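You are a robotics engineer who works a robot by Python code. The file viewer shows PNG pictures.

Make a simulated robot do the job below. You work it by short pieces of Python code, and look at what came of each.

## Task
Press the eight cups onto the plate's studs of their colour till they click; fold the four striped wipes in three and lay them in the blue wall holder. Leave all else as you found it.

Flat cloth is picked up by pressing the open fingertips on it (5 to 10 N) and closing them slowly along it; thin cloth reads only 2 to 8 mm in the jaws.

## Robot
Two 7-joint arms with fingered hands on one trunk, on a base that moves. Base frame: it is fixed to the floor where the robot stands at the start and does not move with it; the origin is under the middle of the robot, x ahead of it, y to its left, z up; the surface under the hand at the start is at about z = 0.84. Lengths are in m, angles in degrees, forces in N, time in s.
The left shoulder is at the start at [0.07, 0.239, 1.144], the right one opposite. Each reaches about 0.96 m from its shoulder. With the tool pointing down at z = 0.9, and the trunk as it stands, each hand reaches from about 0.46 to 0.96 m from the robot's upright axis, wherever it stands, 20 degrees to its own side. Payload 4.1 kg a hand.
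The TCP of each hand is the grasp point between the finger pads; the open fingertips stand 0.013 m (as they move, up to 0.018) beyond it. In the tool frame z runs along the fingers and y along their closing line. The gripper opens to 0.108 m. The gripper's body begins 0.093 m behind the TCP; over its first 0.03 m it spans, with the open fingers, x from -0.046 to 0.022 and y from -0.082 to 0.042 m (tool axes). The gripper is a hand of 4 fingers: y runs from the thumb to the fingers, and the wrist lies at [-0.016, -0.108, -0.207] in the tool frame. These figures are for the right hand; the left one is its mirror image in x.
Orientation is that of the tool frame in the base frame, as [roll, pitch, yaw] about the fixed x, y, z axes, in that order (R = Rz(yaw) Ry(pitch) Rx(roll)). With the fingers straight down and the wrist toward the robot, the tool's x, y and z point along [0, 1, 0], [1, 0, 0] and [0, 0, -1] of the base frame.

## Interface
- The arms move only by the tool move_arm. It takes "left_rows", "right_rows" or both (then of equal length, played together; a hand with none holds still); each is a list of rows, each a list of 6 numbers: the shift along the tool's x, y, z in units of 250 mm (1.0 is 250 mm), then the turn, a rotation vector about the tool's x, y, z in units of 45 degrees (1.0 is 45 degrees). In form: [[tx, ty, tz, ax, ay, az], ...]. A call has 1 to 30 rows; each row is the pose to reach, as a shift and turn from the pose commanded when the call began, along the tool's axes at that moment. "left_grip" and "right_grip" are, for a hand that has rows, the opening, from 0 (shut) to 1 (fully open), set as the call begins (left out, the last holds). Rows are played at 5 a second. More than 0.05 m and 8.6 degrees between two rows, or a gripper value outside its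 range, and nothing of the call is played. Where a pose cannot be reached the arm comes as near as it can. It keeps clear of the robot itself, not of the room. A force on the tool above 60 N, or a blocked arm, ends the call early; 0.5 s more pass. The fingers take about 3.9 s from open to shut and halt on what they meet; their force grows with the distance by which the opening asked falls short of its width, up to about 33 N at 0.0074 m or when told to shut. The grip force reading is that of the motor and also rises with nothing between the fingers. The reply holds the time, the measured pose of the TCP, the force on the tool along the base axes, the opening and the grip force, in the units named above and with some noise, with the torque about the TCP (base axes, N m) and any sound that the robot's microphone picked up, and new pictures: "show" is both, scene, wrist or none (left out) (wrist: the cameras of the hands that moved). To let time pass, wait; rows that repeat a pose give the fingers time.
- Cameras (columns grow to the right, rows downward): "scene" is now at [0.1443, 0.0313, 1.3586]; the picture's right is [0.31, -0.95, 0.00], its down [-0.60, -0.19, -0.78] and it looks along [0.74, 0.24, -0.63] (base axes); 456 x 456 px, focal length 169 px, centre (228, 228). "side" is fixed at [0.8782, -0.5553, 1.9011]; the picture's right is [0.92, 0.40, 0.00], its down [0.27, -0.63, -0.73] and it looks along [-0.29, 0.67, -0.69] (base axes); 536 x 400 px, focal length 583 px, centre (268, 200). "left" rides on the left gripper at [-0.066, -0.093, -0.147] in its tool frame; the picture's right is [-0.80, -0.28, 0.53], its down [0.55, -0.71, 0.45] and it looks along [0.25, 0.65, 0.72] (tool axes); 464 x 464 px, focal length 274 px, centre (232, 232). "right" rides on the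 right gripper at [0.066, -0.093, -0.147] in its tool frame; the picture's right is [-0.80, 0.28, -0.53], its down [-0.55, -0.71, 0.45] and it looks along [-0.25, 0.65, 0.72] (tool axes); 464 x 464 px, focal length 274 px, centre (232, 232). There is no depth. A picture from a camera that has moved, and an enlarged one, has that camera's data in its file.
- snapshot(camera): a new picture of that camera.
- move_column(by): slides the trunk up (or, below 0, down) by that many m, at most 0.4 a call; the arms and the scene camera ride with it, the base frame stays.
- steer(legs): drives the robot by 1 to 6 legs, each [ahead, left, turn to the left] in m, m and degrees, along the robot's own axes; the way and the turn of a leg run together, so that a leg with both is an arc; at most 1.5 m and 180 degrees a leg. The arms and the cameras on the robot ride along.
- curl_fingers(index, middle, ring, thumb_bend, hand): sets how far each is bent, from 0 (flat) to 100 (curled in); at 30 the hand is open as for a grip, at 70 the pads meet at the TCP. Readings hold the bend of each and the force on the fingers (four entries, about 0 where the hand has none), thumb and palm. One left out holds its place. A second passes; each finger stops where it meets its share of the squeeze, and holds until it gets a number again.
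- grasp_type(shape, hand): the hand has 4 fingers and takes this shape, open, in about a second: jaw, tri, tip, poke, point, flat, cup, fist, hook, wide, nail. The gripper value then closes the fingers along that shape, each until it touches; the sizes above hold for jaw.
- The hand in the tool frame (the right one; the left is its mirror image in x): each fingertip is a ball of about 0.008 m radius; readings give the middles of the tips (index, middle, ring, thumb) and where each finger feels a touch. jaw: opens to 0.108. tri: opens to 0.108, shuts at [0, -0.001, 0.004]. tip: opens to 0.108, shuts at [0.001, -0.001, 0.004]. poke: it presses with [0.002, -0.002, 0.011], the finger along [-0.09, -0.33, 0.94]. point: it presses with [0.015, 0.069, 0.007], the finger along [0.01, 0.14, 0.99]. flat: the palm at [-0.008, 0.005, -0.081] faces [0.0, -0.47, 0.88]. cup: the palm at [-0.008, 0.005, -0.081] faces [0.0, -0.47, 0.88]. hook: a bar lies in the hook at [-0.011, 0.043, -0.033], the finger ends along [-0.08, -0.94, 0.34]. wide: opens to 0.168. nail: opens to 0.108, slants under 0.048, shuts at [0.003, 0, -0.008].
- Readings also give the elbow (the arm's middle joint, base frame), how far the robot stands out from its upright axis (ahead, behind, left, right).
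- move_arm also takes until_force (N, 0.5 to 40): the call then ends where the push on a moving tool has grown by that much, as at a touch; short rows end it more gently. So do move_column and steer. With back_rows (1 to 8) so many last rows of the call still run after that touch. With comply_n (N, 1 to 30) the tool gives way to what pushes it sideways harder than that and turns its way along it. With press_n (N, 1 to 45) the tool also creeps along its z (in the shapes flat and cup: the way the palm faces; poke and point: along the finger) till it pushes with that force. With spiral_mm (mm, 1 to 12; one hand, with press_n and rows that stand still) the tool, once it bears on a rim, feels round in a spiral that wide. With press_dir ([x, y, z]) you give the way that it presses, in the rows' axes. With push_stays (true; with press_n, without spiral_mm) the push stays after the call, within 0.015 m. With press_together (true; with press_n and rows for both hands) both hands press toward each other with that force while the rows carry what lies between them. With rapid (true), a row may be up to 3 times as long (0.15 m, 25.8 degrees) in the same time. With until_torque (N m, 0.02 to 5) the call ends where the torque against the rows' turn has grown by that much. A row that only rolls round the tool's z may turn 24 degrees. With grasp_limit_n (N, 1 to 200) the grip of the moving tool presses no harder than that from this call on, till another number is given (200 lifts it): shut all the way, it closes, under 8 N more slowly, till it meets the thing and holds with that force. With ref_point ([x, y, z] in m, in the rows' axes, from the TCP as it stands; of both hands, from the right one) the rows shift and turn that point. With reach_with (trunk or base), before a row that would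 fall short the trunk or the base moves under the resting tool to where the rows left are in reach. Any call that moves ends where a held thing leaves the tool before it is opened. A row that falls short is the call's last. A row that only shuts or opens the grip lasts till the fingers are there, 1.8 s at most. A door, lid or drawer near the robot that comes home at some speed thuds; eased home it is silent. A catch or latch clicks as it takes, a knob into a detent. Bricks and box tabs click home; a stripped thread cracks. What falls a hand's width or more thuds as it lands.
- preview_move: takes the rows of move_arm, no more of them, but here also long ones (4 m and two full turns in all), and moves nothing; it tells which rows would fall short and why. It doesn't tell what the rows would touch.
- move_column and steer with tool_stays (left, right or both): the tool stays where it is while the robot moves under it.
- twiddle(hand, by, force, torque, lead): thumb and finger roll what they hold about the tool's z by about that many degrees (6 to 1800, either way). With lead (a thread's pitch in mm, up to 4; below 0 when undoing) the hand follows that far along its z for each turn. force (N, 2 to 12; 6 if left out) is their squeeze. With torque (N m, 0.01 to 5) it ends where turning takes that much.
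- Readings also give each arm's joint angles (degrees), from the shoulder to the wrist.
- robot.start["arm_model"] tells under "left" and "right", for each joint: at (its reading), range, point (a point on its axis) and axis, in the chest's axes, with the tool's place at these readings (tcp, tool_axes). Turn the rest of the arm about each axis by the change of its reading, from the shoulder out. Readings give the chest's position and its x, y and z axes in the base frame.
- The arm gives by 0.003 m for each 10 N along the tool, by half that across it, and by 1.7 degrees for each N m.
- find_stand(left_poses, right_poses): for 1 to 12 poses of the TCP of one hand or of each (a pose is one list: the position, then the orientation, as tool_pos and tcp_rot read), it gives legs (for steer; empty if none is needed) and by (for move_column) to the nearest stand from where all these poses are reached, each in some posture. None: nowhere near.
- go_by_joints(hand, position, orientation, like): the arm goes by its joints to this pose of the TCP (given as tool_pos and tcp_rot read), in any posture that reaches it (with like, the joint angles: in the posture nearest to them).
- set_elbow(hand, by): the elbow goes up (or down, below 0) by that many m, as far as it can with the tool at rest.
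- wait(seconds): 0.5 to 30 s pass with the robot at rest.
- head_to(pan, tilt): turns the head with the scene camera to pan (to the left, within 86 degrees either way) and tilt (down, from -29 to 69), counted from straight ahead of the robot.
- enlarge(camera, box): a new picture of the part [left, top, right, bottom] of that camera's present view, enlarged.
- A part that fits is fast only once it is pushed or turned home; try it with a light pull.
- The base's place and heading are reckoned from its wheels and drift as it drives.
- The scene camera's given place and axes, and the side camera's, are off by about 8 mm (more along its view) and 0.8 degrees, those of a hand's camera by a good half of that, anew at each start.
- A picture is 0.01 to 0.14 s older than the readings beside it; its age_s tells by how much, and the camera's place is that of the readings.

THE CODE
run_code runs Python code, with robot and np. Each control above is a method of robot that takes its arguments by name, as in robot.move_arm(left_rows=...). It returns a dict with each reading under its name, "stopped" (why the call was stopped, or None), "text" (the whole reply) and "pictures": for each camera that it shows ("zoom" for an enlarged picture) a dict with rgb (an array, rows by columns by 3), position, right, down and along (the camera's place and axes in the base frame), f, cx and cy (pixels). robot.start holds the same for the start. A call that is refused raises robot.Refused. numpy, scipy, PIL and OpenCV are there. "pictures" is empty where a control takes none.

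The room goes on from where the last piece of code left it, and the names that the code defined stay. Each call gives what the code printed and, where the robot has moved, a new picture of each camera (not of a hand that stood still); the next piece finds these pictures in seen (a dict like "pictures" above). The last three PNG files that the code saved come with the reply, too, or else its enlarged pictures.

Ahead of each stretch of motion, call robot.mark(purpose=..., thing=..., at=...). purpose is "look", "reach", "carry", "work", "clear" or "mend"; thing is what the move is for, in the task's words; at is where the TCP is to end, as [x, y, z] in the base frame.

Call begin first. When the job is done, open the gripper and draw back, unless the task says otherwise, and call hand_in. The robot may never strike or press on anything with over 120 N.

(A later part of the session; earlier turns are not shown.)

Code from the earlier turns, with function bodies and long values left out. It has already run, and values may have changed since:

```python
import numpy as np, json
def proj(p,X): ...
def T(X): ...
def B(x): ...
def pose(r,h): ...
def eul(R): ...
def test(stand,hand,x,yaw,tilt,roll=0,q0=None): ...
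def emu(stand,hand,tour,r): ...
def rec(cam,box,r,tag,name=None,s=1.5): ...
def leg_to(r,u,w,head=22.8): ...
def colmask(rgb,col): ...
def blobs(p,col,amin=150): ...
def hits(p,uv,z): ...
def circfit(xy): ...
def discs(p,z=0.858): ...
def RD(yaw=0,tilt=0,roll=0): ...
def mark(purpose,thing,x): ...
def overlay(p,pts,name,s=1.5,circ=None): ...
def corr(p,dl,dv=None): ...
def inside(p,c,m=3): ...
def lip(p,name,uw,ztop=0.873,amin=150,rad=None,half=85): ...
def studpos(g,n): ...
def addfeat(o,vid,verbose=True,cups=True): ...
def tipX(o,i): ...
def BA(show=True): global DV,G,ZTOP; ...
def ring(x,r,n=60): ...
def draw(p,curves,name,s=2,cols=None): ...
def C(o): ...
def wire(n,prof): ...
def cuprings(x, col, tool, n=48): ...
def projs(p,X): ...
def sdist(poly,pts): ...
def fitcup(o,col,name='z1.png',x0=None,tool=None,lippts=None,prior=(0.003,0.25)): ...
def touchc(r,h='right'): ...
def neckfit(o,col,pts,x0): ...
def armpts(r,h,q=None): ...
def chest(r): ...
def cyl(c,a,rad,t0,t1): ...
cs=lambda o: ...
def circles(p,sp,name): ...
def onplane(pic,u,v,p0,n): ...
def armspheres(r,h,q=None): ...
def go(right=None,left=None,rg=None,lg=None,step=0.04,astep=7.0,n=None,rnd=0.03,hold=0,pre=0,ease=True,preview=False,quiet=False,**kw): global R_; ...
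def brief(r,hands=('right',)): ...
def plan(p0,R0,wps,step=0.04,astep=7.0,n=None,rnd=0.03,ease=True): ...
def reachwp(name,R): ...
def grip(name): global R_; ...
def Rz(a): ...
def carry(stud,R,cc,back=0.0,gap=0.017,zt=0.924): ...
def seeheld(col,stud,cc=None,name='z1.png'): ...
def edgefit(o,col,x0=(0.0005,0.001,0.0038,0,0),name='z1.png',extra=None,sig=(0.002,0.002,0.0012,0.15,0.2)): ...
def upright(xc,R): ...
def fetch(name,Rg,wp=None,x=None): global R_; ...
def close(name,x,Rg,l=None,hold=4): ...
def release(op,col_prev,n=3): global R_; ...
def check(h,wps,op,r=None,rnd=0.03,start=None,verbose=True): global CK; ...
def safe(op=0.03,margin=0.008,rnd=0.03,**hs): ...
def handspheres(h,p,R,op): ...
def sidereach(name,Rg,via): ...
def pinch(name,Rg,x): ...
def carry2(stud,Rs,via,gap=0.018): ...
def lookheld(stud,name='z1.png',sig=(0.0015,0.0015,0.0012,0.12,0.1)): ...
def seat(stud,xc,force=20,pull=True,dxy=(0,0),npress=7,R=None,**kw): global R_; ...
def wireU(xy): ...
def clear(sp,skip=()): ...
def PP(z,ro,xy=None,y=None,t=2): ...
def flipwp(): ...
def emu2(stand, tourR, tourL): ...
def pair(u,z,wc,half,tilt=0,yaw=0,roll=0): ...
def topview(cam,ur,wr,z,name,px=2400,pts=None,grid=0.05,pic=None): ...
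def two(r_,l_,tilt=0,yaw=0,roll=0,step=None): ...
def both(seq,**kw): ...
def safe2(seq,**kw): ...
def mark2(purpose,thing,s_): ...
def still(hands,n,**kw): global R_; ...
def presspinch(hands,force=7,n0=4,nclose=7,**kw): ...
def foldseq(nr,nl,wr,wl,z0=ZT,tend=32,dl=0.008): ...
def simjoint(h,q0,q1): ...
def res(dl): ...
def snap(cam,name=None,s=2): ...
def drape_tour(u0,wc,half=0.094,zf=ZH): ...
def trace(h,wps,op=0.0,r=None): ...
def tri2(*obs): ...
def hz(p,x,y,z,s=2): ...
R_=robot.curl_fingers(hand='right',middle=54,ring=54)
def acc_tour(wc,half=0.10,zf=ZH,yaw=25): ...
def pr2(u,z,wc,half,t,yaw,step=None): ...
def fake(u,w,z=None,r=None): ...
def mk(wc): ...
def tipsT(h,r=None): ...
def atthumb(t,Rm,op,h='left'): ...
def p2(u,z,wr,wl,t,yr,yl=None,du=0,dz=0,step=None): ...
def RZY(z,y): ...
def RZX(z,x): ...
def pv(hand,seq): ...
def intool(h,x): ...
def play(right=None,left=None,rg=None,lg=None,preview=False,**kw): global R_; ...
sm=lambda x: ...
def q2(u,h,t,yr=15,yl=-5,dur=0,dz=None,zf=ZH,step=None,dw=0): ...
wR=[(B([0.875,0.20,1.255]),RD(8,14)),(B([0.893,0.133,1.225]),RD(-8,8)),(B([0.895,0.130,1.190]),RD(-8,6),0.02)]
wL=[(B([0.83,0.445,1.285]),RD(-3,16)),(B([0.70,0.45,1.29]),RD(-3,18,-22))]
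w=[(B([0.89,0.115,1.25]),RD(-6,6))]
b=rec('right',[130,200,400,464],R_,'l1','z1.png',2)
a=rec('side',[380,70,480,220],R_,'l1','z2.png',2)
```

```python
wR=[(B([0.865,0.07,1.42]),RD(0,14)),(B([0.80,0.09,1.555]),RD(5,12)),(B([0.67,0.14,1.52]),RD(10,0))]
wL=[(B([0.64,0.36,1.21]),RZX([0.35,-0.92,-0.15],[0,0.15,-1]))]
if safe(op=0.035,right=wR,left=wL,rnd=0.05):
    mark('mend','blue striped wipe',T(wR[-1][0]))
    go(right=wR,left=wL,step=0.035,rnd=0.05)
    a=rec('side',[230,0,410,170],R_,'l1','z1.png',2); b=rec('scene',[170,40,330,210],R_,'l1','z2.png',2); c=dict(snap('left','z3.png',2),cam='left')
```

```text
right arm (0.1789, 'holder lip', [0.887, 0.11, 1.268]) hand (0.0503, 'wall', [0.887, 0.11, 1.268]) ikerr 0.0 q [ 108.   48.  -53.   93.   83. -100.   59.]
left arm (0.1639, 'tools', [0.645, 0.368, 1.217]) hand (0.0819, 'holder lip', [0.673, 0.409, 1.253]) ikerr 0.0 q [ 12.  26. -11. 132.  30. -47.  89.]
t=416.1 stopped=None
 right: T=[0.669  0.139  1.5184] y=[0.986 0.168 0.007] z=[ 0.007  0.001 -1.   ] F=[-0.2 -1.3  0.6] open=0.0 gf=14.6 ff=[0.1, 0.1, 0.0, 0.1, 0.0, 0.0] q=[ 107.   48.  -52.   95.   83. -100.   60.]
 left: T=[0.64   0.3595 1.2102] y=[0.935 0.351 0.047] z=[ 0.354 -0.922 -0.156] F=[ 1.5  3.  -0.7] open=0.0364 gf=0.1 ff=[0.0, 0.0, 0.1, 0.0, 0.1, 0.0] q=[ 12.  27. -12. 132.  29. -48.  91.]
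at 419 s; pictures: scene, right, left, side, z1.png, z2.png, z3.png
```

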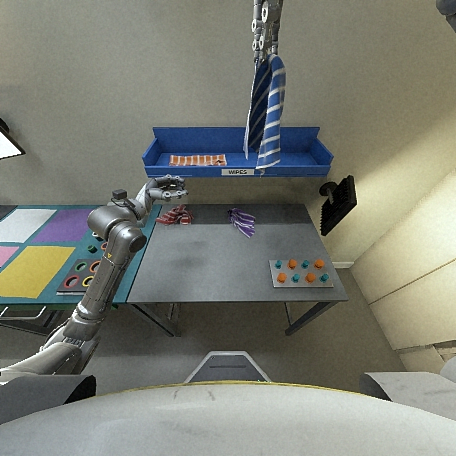

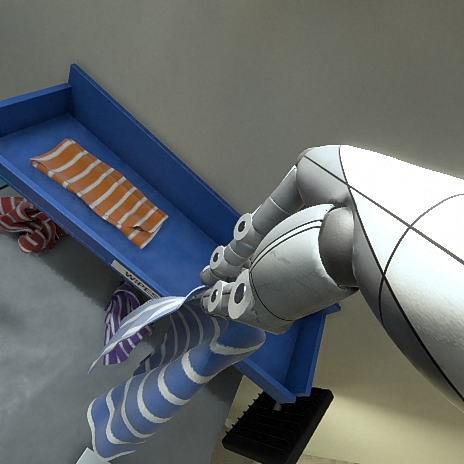

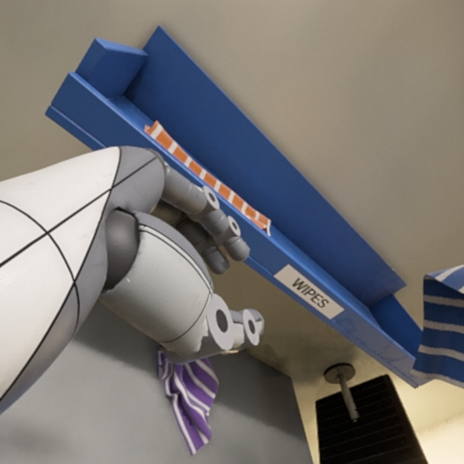

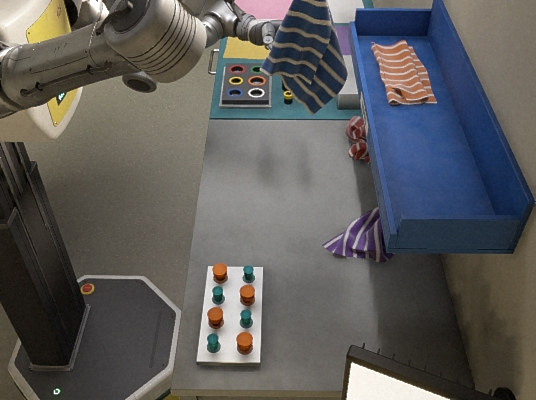

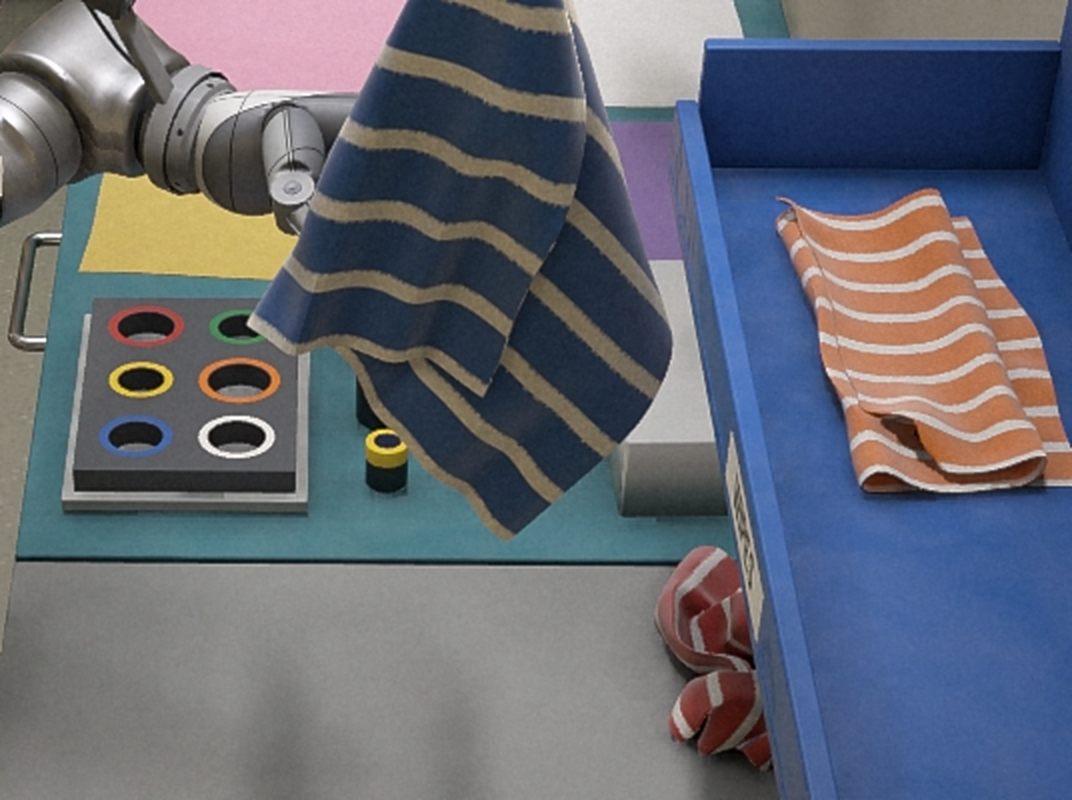

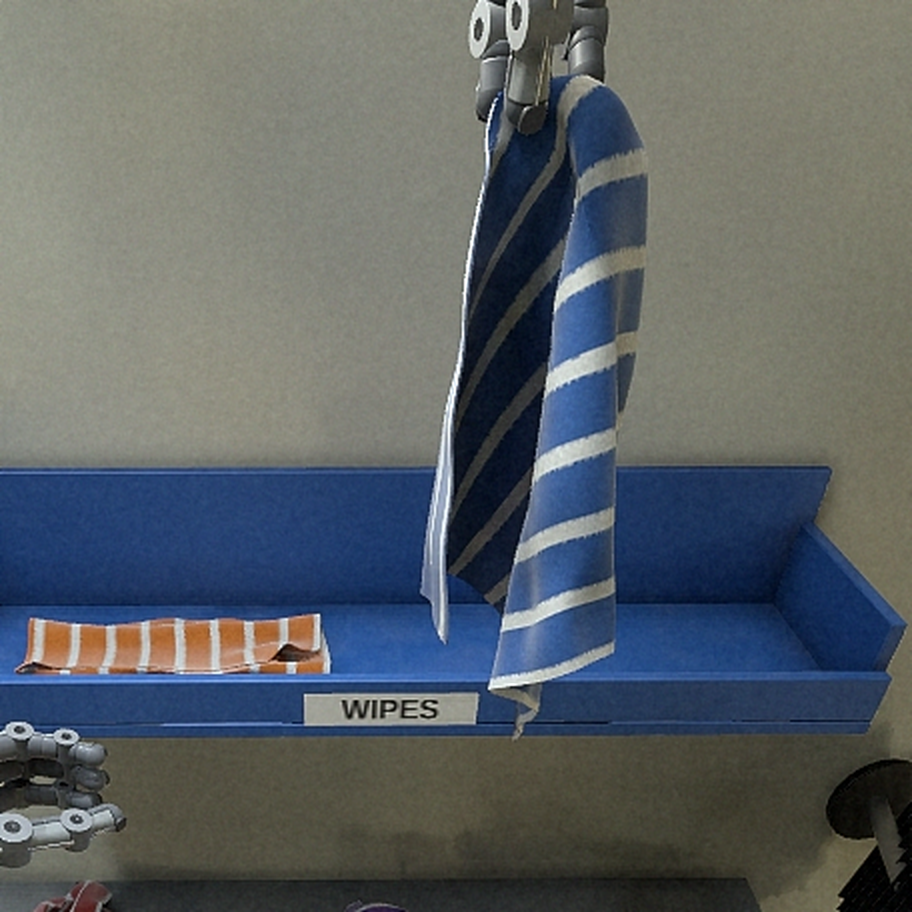

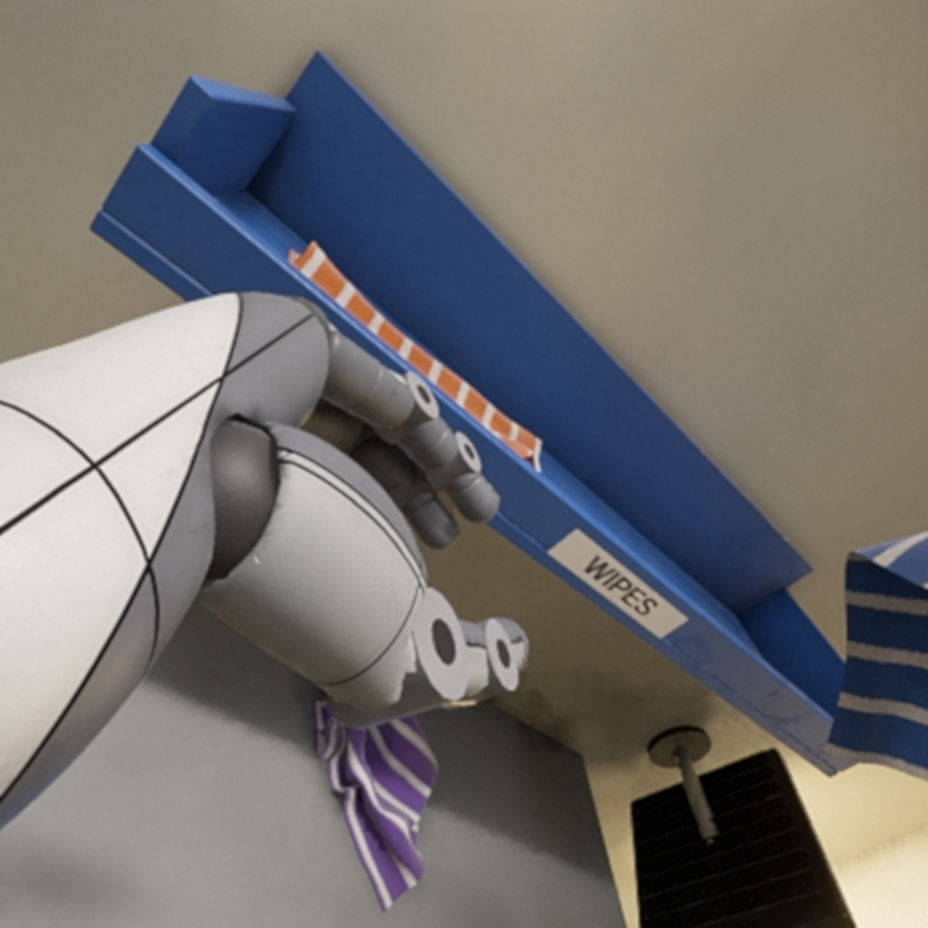

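```python
K,e=tri2((a,510,541,2),(b,515,740,2),(c,826,757,2)); print('K',K,e)
print('side edge',tri2((a,415,455,2),(c,900,765,2)))
print('hem',tri2((a,557,497,2),(c,840,698,2)),tri2((a,613,449,2),(c,846,648,2)))
print('BL',tri2((b,444,643,2),(dict(snap('right'),cam='right'),89,372,1)))
print('TR',tri2((a,484,396,2),(b,614,650,2)))
```

```text
K [0.672 0.097 1.226] [0.0038, 0.0012, 0.0043]
side edge (array([0.636, 0.127, 1.254]), [0.0025, 0.0025])
hem (array([0.691, 0.1  , 1.249]), [0.0015, 0.0015]) (array([0.713, 0.103, 1.27 ]), [0.0024, 0.0024])
BL (array([0.616, 0.155, 1.319]), [0.0002, 0.0002])
TR (array([0.651, 0.062, 1.31 ]), [0.0128, 0.0128])
at 424 s; pictures: none, as the robot has not moved
```

```python
P=np.array([0.625,0.125,1.49]); Kp=P+[0.037,0.02,-0.292]
Rg=RZX([0.33,-0.88,0.35],[0.12,-0.33,-0.94]); zt=T(Rg[:,2])
Gp=Kp+0.02*np.array([-0.38,0.57,0.73])+0.016*np.array([0.2,-0.72,0.66])
wR=[(B((P+[0.669,0.139,1.518])/2),RD(68,-12)),(B(P),RD(125,-22))]
wL=[(B(Gp-0.13*zt),Rg)]
print(Gp)
print(safe(op=0.035,right=wR,left=wL+[(B(Gp),Rg)]))
```

```text
[0.6576 0.1449 1.2232]
right arm (0.2854, 'wall', [0.629, 0.126, 1.493]) hand (0.264, 'wall', [0.667, 0.138, 1.517]) ikerr 0.0 q [ 113.   41.  -57.   70.  125. -113.  -55.]
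left arm (0.1689, 'table', [0.651, 0.162, 1.216]) hand (0.0833, 'holder lip', [0.658, 0.145, 1.223]) ikerr 0.0 q [ 11. -15. -21. 112.  15. -23.  81.]
True
at 427 s; pictures: scene, side
```

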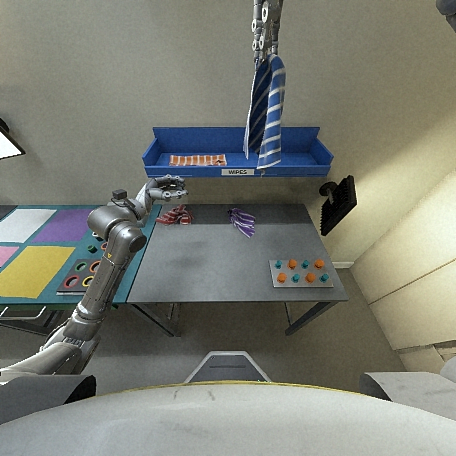

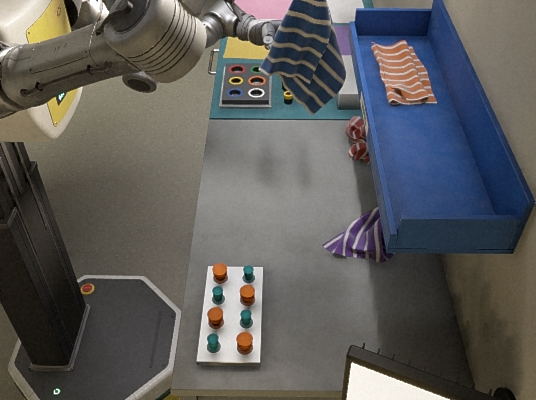

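```python
mark('mend','blue striped wipe',Gp)
go(right=wR,left=wL,step=0.035,astep=7.0)
```

```text
t=432.5 stopped=None
 right: T=[0.625  0.1255 1.4902] y=[-0.536  0.756 -0.376] z=[ 0.213 -0.31  -0.927] F=[ 0.8 -1.5  0.2] open=0.0 gf=14.9 ff=[0.0, 0.1, 0.0, 0.1, 0.1, 0.0] q=[ 116.   43.  -63.   71.  129. -110.  -57.]
 left: T=[0.6148 0.259  1.1787] y=[0.937 0.349 0.   ] z=[ 0.326 -0.876  0.355] F=[ 1.3  3.3 -2.3] open=0.0364 gf=0.1 ff=[0.0, 0.0, 0.0, 0.0, 0.0, 0.0] q=[  2.   5. -22. 122.  23. -16.  88.]
at 433 s; pictures: scene, right, left, side
```

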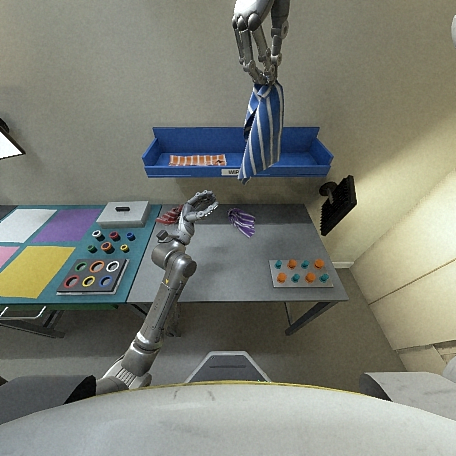

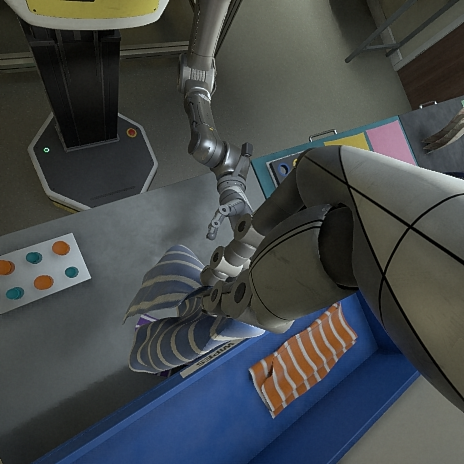

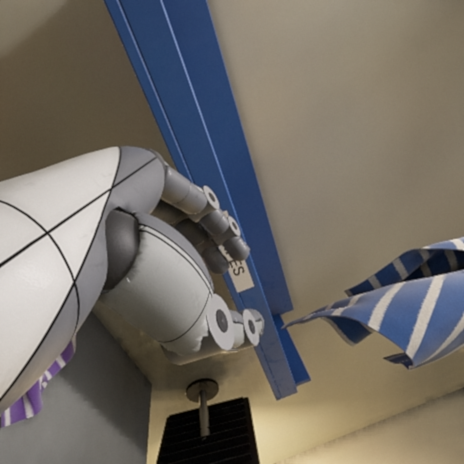

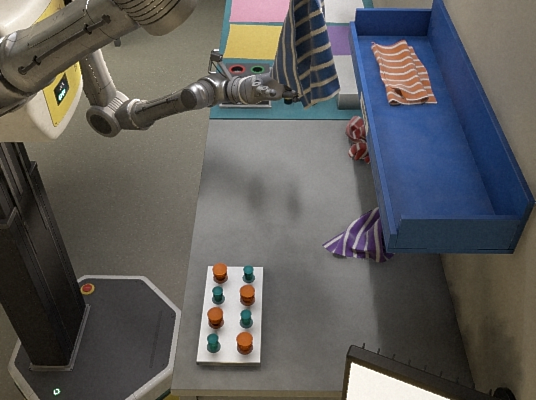

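```python
def zooms(X,half=0.07,cams=('side','scene','left'),minpx=25):
    out=[]
    for i,cam in enumerate(cams):
        p=C(dict(robot.snapshot(camera=cam)['pictures'][cam],cam=cam)); x,y=proj(p,B(X)); r=max(minpx,half*p['f']/max(0.05,(B(X)-np.array(p['position']))@np.array(p['along'])))
        H,W_=p['rgb'].shape[:2]; r=min(r,min(H,W_)/2); x=np.clip(x,r,W_-r); y=np.clip(y,r,H-r)
        out.append(rec(cam,[int(x-r),int(y-r),int(x+r),int(y+r)],R_,'z',f'z{i+1}.png',2))
    return out
a,b,c=zooms(Kp+[0,0,0.03],0.11)
```

```text
at 439 s; pictures: z1.png, z2.png, z3.png
```

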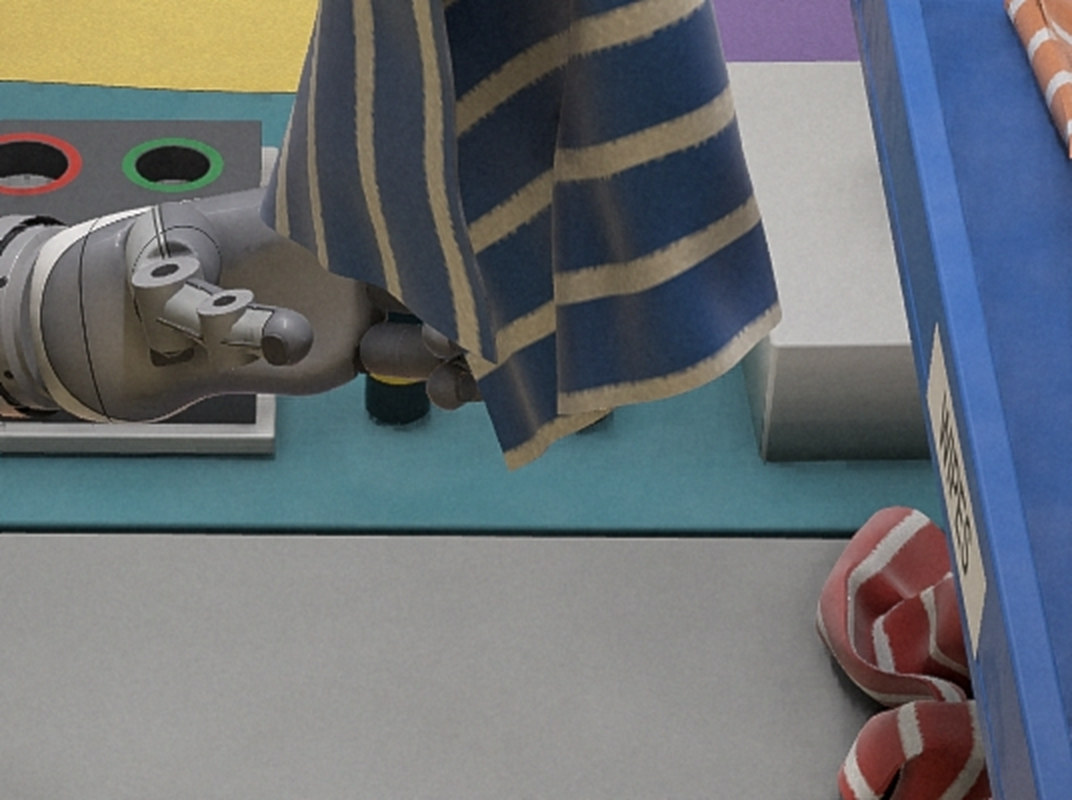

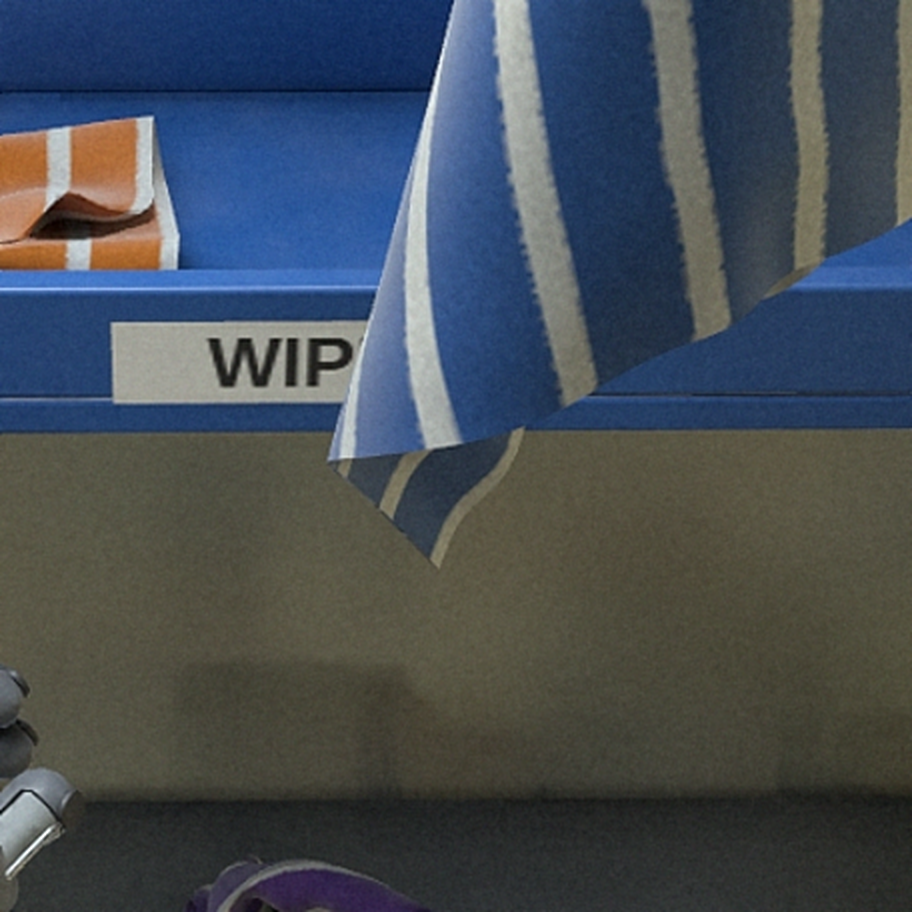

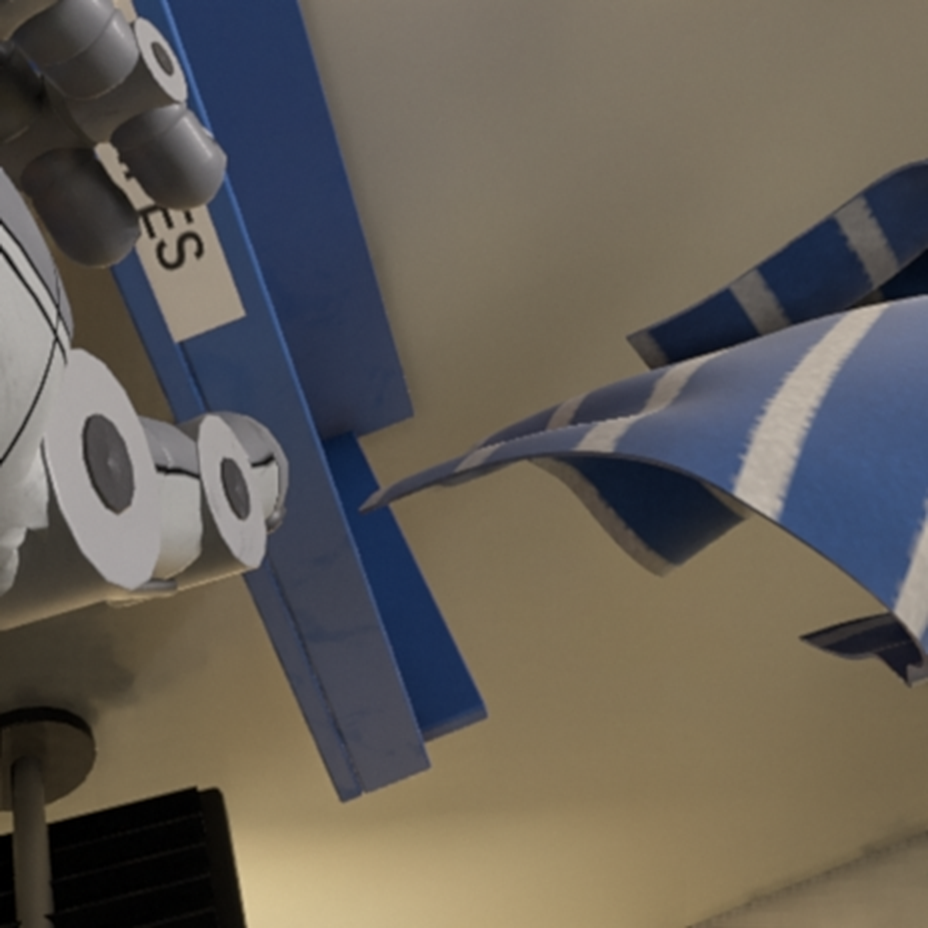

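```python
K,e=tri2((a,510,470,2),(b,437,569,2),(c,359,510,2)); print('K',K,e,intool('left',K))
S2,e=tri2((b,384,514,2),(c,465,470,2)); print('S2',S2,e,intool('left',S2))
S3,e=tri2((b,342,473,2),(c,595,450,2)); print('S3',S3,e,intool('left',S3))
E,e=tri2((a,585,430,2),(b,470,505,2)); print('E',E,e,intool('left',E))
E,e=tri2((a,612,411,2),(b,520,445,2)); print('E',E,e,intool('left',E))
```

```text
K [0.656 0.15  1.201] [0.0013, 0.0012, 0.0015] [0.0205 0.0006 0.1168]
S2 [0.646 0.164 1.224] [0.0002, 0.0002] [-0.0069 -0.0039  0.1095]
S3 [0.629 0.176 1.246] [0.0001, 0.0001] [-0.0335 -0.0156  0.1012]
E [0.672 0.143 1.215] [0.0056, 0.0056] [0.0118 0.0132 0.1332]
E [0.678 0.132 1.229] [0.006, 0.006] [0.0031 0.015  0.1497]
at 439 s; pictures: none, as the robot has not moved
```

```python
def airgrasp(h,K,hd,sd,zdir,dh=0.019,ds=0.016,back=0.04,op=0.33,close=True,thing='',purpose='reach',via=[]):
    hd=np.array(hd,float); hd/=np.linalg.norm(hd); sd=np.array(sd,float); sd-=hd*(sd@hd); sd/=np.linalg.norm(sd)
    Rg=RZX(zdir,-hd if h=='left' else hd); zt=T(Rg[:,2]); G=np.array(K)+dh*hd+ds*sd-0.0035*zt
    w=list(via)+[(B(G-back*zt),Rg),(B(G),Rg,0.018)]
    if not safe(op=0.036,rnd=0.012,**{h:w}): return None
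    mark(purpose,thing,G); go(**{h:w},step=0.03,rnd=0.012,**{('lg' if h=='left' else 'rg'):op})
    rec(h,[180,160,400,380] if h=='left' else [64,160,284,380],R_,'l1','z1.png',2)
    if close:
        still([h],2,**{h+'_grip':0.0}); rec(h,[180,160,400,380] if h=='left' else [64,160,284,380],R_,'l1','z2.png',2)
    return G
G=airgrasp('left',K,[-0.35,0.49,0.8],[0.55,-0.55,0.6],[0.45,-0.76,0.47],thing='blue striped wipe',purpose='mend')
b=rec('scene',[190,60,340,220],R_,'l1','z3.png',2)
```

```text
left arm (0.1624, 'table', [0.657, 0.153, 1.224]) hand (0.0872, 'holder lip', [0.657, 0.153, 1.224]) ikerr 0.0009 q [  8. -21. -21. 101. -23.  -1. 110.]
NOT SAFE 0.0872 left hand would fall short: row 2, 3, 4, 5, 6 (row 2: the arm would meet the robot's body; short by 0.012 m and 2.0 degrees; another posture of the arm reaches the last pose; with reach_with the robot looks for a place from which the rows are in reach)
at 444 s; pictures: scene, side, z3.png
```

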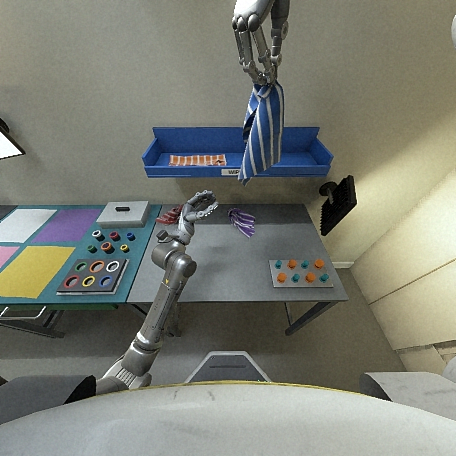

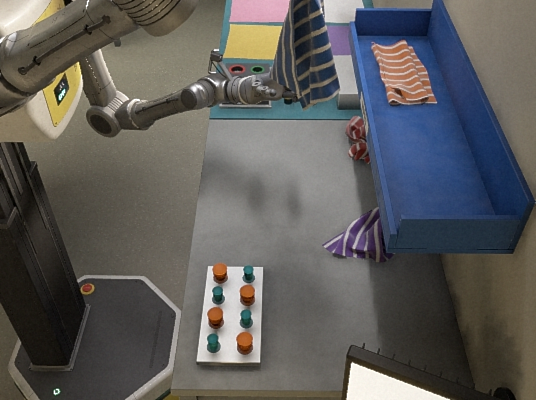

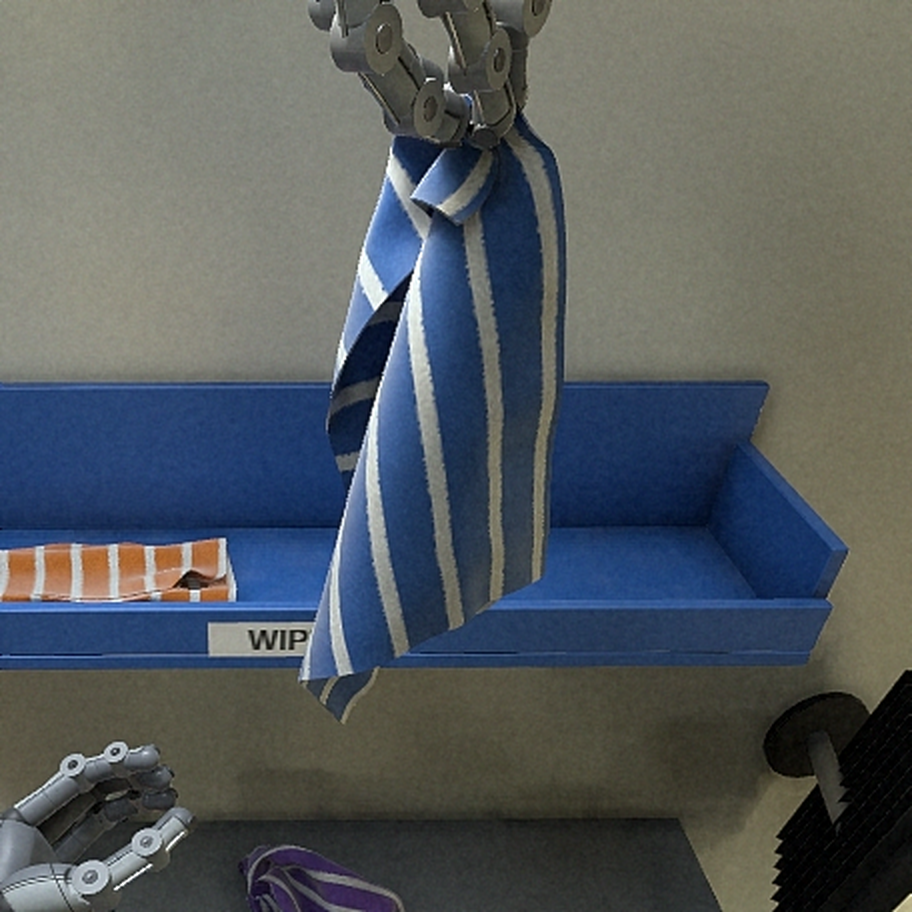

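```python
def airgrasp(h,K,hd,sd,Rg=None,dh=0.019,ds=0.016,back=0.04,op=0.33,close=True,thing='',purpose='reach',via=[],dy=0):
    hd=np.array(hd,float); hd/=np.linalg.norm(hd); sd=np.array(sd,float); sd-=hd*(sd@hd); sd/=np.linalg.norm(sd)
    Rg=pose(R_,h)[1] if Rg is None else Rg; zt=T(Rg[:,2]); G=np.array(K)+dh*hd+ds*sd-0.0035*zt+dy*T(Rg[:,1])
    w=list(via)+[(B(G-back*zt),Rg),(B(G),Rg,0.018)]
    if not safe(op=0.036,rnd=0.012,**{h:w}): return None
    mark(purpose,thing,G); go(**{h:w},step=0.03,rnd=0.012,**{('lg' if h=='left' else 'rg'):op})
    rec(h,[180,160,400,380] if h=='left' else [64,160,284,380],R_,'l1','z1.png',2)
    if close:
        still([h],2,**{h+'_grip':0.0}); rec(h,[180,160,400,380] if h=='left' else [64,160,284,380],R_,'l1','z2.png',2)
    return G
G=airgrasp('left',K,[-0.35,0.49,0.8],[0.55,-0.55,0.6],thing='blue striped wipe',purpose='mend',dy=-0.002)
b=rec('scene',[190,60,340,220],R_,'l1','z3.png',2)
```

```text
left arm (0.1646, 'table', [0.655, 0.153, 1.224]) hand (0.0851, 'holder lip', [0.655, 0.153, 1.224]) ikerr 0.0 q [ 11. -12. -22. 113.  13. -22.  85.]
t=451.8 stopped=None
 left: T=[0.6561 0.1531 1.224 ] y=[0.937 0.349 0.002] z=[ 0.326 -0.876  0.355] F=[ 1.6  3.8 -1.9] open=0.0364 gf=0.0 ff=[0.1, 0.1, 0.0, 0.0, 0.1, 0.0] q=[ 13.  -7. -27. 110.  -2. -17. 104.]
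t=455.5 stopped=None
 left: T=[0.6561 0.153  1.224 ] y=[0.937 0.349 0.002] z=[ 0.326 -0.876  0.355] F=[ 1.6  3.6 -1.8] open=0.0 gf=15.2 ff=[0.1, 0.0, 0.1, 0.0, 0.0, 0.0] q=[ 13.  -7. -27. 110.  -2. -17. 104.]
  [left_mean force]: [0.13, 4.13, -1.92]
at 457 s; pictures: scene, left, side, z1.png, z2.png, z3.png
```

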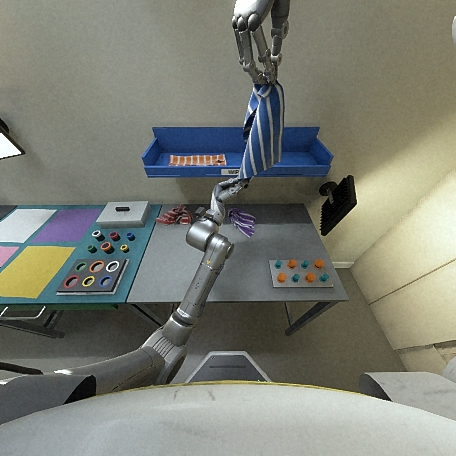

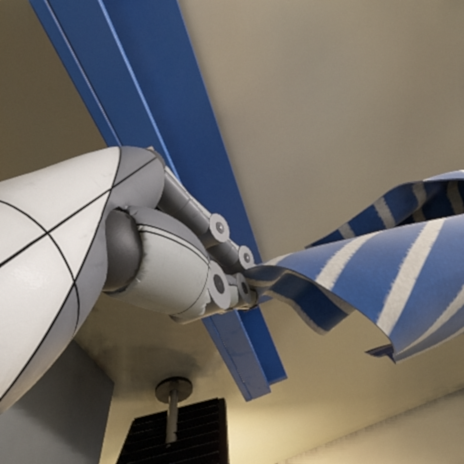

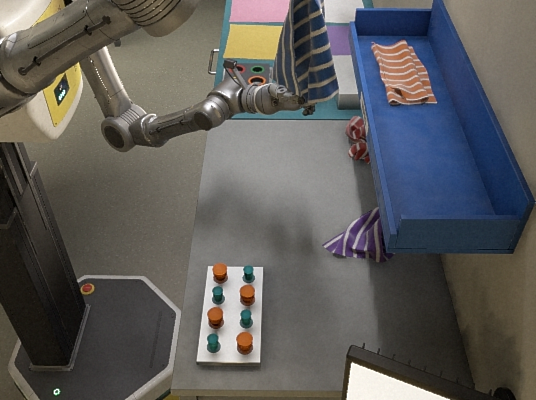

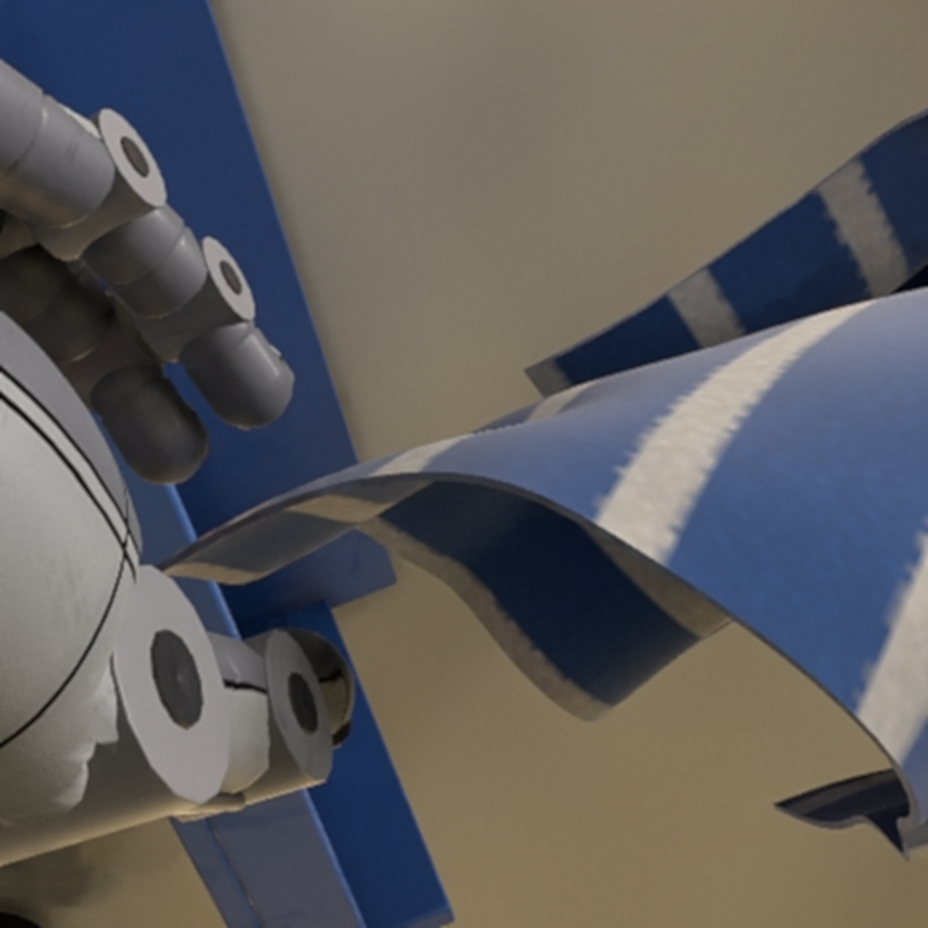

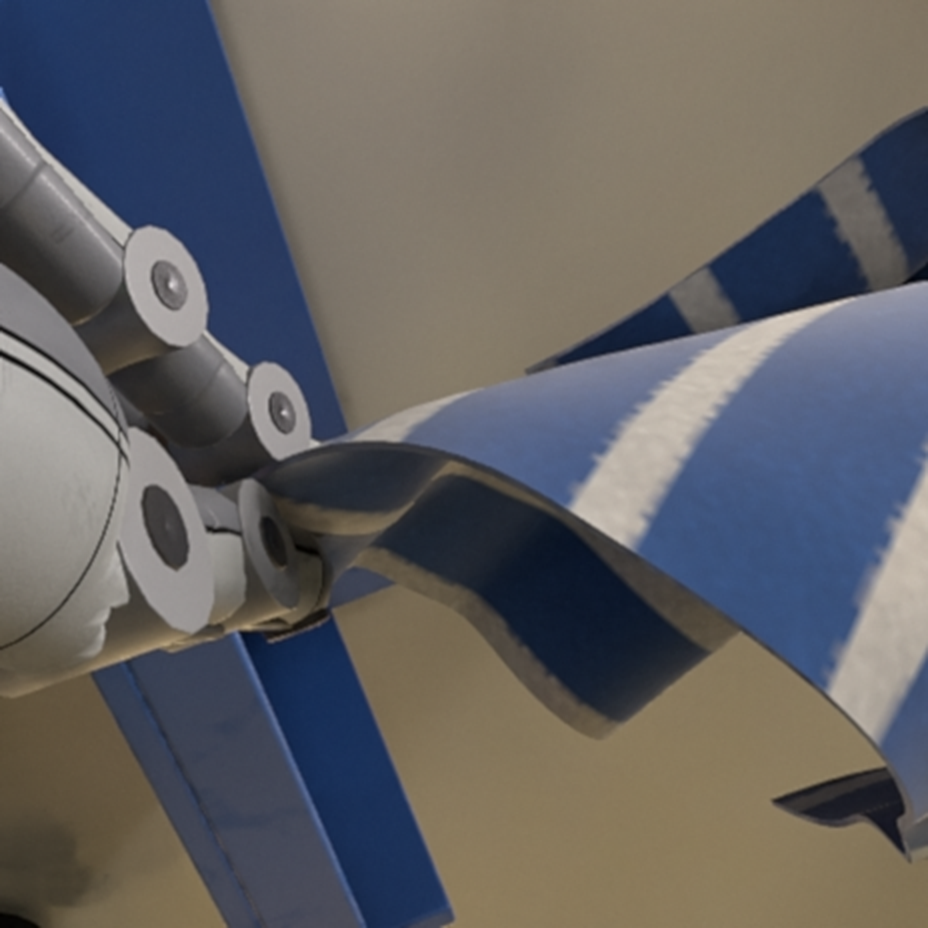

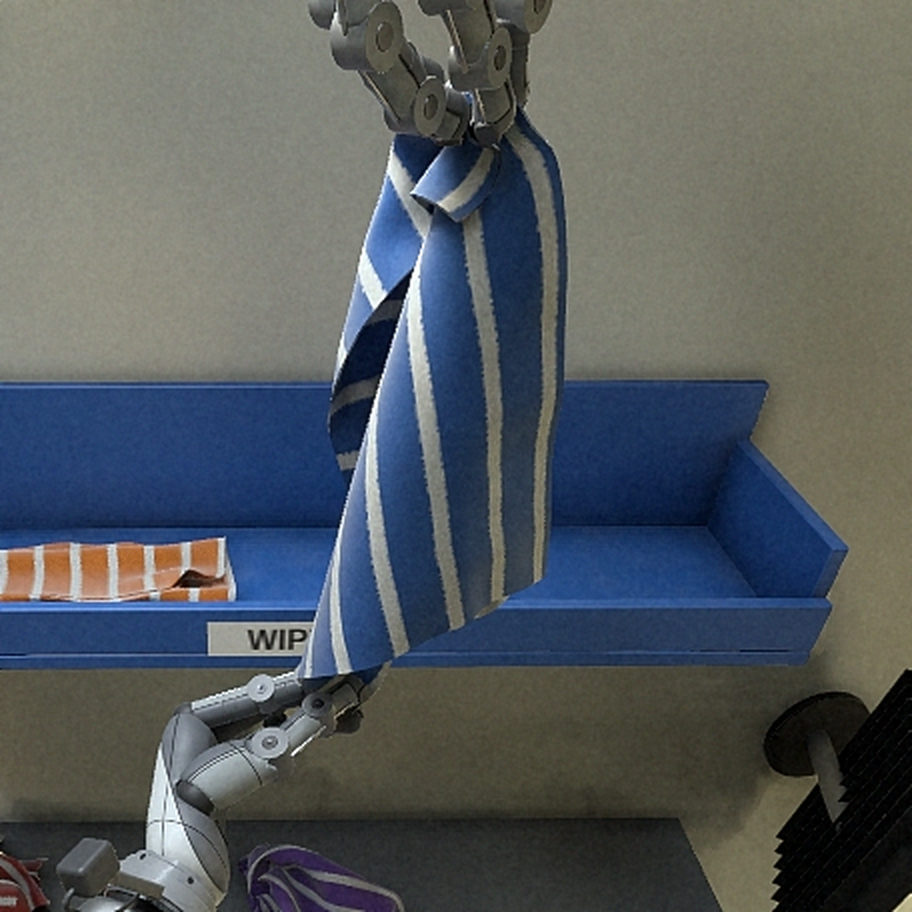

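```python
wLa=[(B([0.675,0.24,1.28]),RZY([0.25,-0.75,-0.6],[0.94,0.35,0])),(B([0.685,0.33,1.41]),RD(25,8))]
wRa=[(B([0.655,0.085,1.39]),RD(65,-5))]
wLb=[(B([0.69,0.33,1.48]),RD(100,-22))]
Rh=RZX([0.8,0.58,-0.15],[0.1,0.1,1])
wRb=[(B([0.62,0.07,1.33]),RD(10,20,35)),(B([0.575,0.17,1.27]),Rh)]
print(safe(op=0.03,right=wRa,left=wLa))
trace('left',wLa+wLb); trace('right',wRa+wRb+[(B([0.64,0.31,1.27]),Rh)],0.035)
print(pv('left',wLa+wLb),pv('right',wRa+wRb+[(B([0.64,0.31,1.27]),Rh)]))
```

```text
right arm (0.2832, 'wall', [0.633, 0.114, 1.462]) hand (0.1973, 'holder lip', [0.655, 0.085, 1.39]) ikerr 0.0 q [106.  63. -73.  97. 119. -70.  -5.]
left arm (0.1282, 'table', [0.664, 0.188, 1.247]) hand (0.0838, 'holder lip', [0.66, 0.171, 1.235]) ikerr 0.0 q [  97.   48.  -60.  109.   65. -113.   96.]
True
l [0.675 0.24  1.28 ] clear 0.09 q [ 47.  26. -27. 126.  28. -89. 101.]
l [0.685 0.33  1.41 ] clear 0.114 q [  97.   48.  -60.  109.   65. -113.   96.]
l [0.69 0.33 1.48] clear 0.209 q [ 128.   40.  -96.   64.  123. -113.  147.]
r [0.655 0.085 1.39 ] clear 0.197 q [106.  63. -73.  97. 119. -70.  -5.]
r [0.62 0.07 1.33] clear 0.17 q [ 75.  85. -68. 134.  47. -31.  94.]
r [0.575 0.17  1.27 ] clear 0.165 q [  9. -21. -34. 134. -46. -69.  94.]
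r [0.64 0.31 1.27] clear 0.132 q [ 25. -21. -39. 107. -56. -70. 119.]
every row is in reach right hand would fall short: row 3 (row 3: joint 4, 6 at its end (1 is at the shoulder); short by 0.013 m and 32.0 degrees; another posture of the arm reaches the last pose; with reach_with the robot looks for a place from which the rows are in reach)
at 464 s; pictures: scene, side
```

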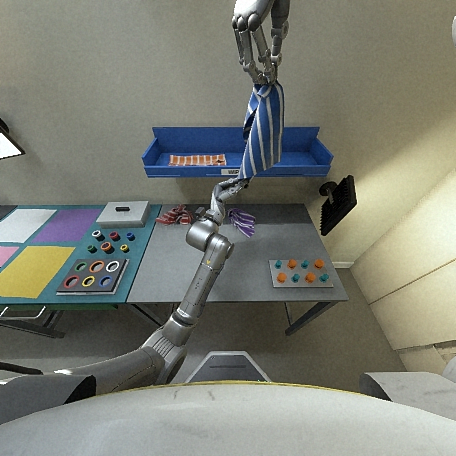

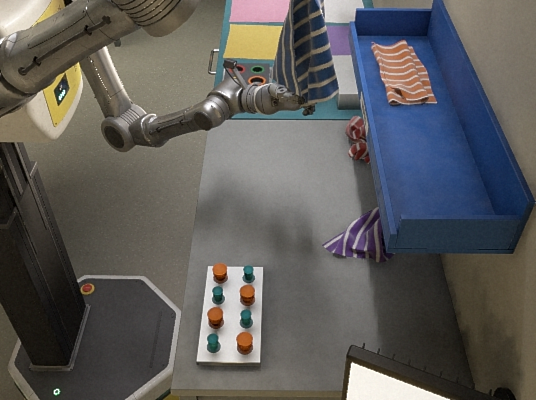

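```python
import inspect,time
def shw(w):
    for x in w: print('  ',T(x[0]).round(3),'y',T(x[1][:,1]).round(2),'z',T(x[1][:,2]).round(2),x[2:] )
for n in ['wRa','wLa','wRb','wLb']:
    print(n); shw(globals()[n])
brief(R_,('right','left'))
snap('scene','z1.png',2); snap('side','z2.png',2); snap('left','z3.png',2)
```

```text
wRa
   [0.655 0.085 1.39 ] y [ 0.42  0.9  -0.09] z [-0.04 -0.08 -1.  ] ()
wLa
   [0.675 0.24  1.28 ] y [ 0.94  0.33 -0.02] z [ 0.25 -0.76 -0.6 ] ()
   [0.685 0.33  1.41 ] y [0.9  0.42 0.14] z [ 0.13  0.06 -0.99] ()
wRb
   [0.62 0.07 1.33] y [0.93 0.16 0.34] z [ 0.18  0.61 -0.77] ()
   [0.575 0.17  1.27 ] y [ 0.59 -0.81  0.02] z [ 0.8   0.58 -0.15] ()
wLb
   [0.69 0.33 1.48] y [-0.16  0.91 -0.37] z [ 0.07 -0.37 -0.93] ()
t=455.5 stopped=None
 right: T=[0.6246 0.1247 1.4894] y=[-0.534  0.757 -0.376] z=[ 0.212 -0.311 -0.927] F=[-0.3  0.1 -0.2] open=0.0 gf=15.5 ff=[0.0, 0.0, 0.1, 0.0, 0.0, 0.0] q=[ 116.   43.  -63.   71.  129. -110.  -57.]
 left: T=[0.6561 0.153  1.224 ] y=[0.937 0.349 0.002] z=[ 0.326 -0.876  0.355] F=[ 1.6  3.6 -1.8] open=0.0 gf=15.2 ff=[0.1, 0.0, 0.1, 0.0, 0.0, 0.0] q=[ 13.  -7. -27. 110.  -2. -17. 104.]
  [left_mean force]: [0.13, 4.13, -1.92]
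  [right_mean force]: [-0.34, 0.03, -0.2]
at 471 s; pictures: z1.png, z2.png, z3.png
```

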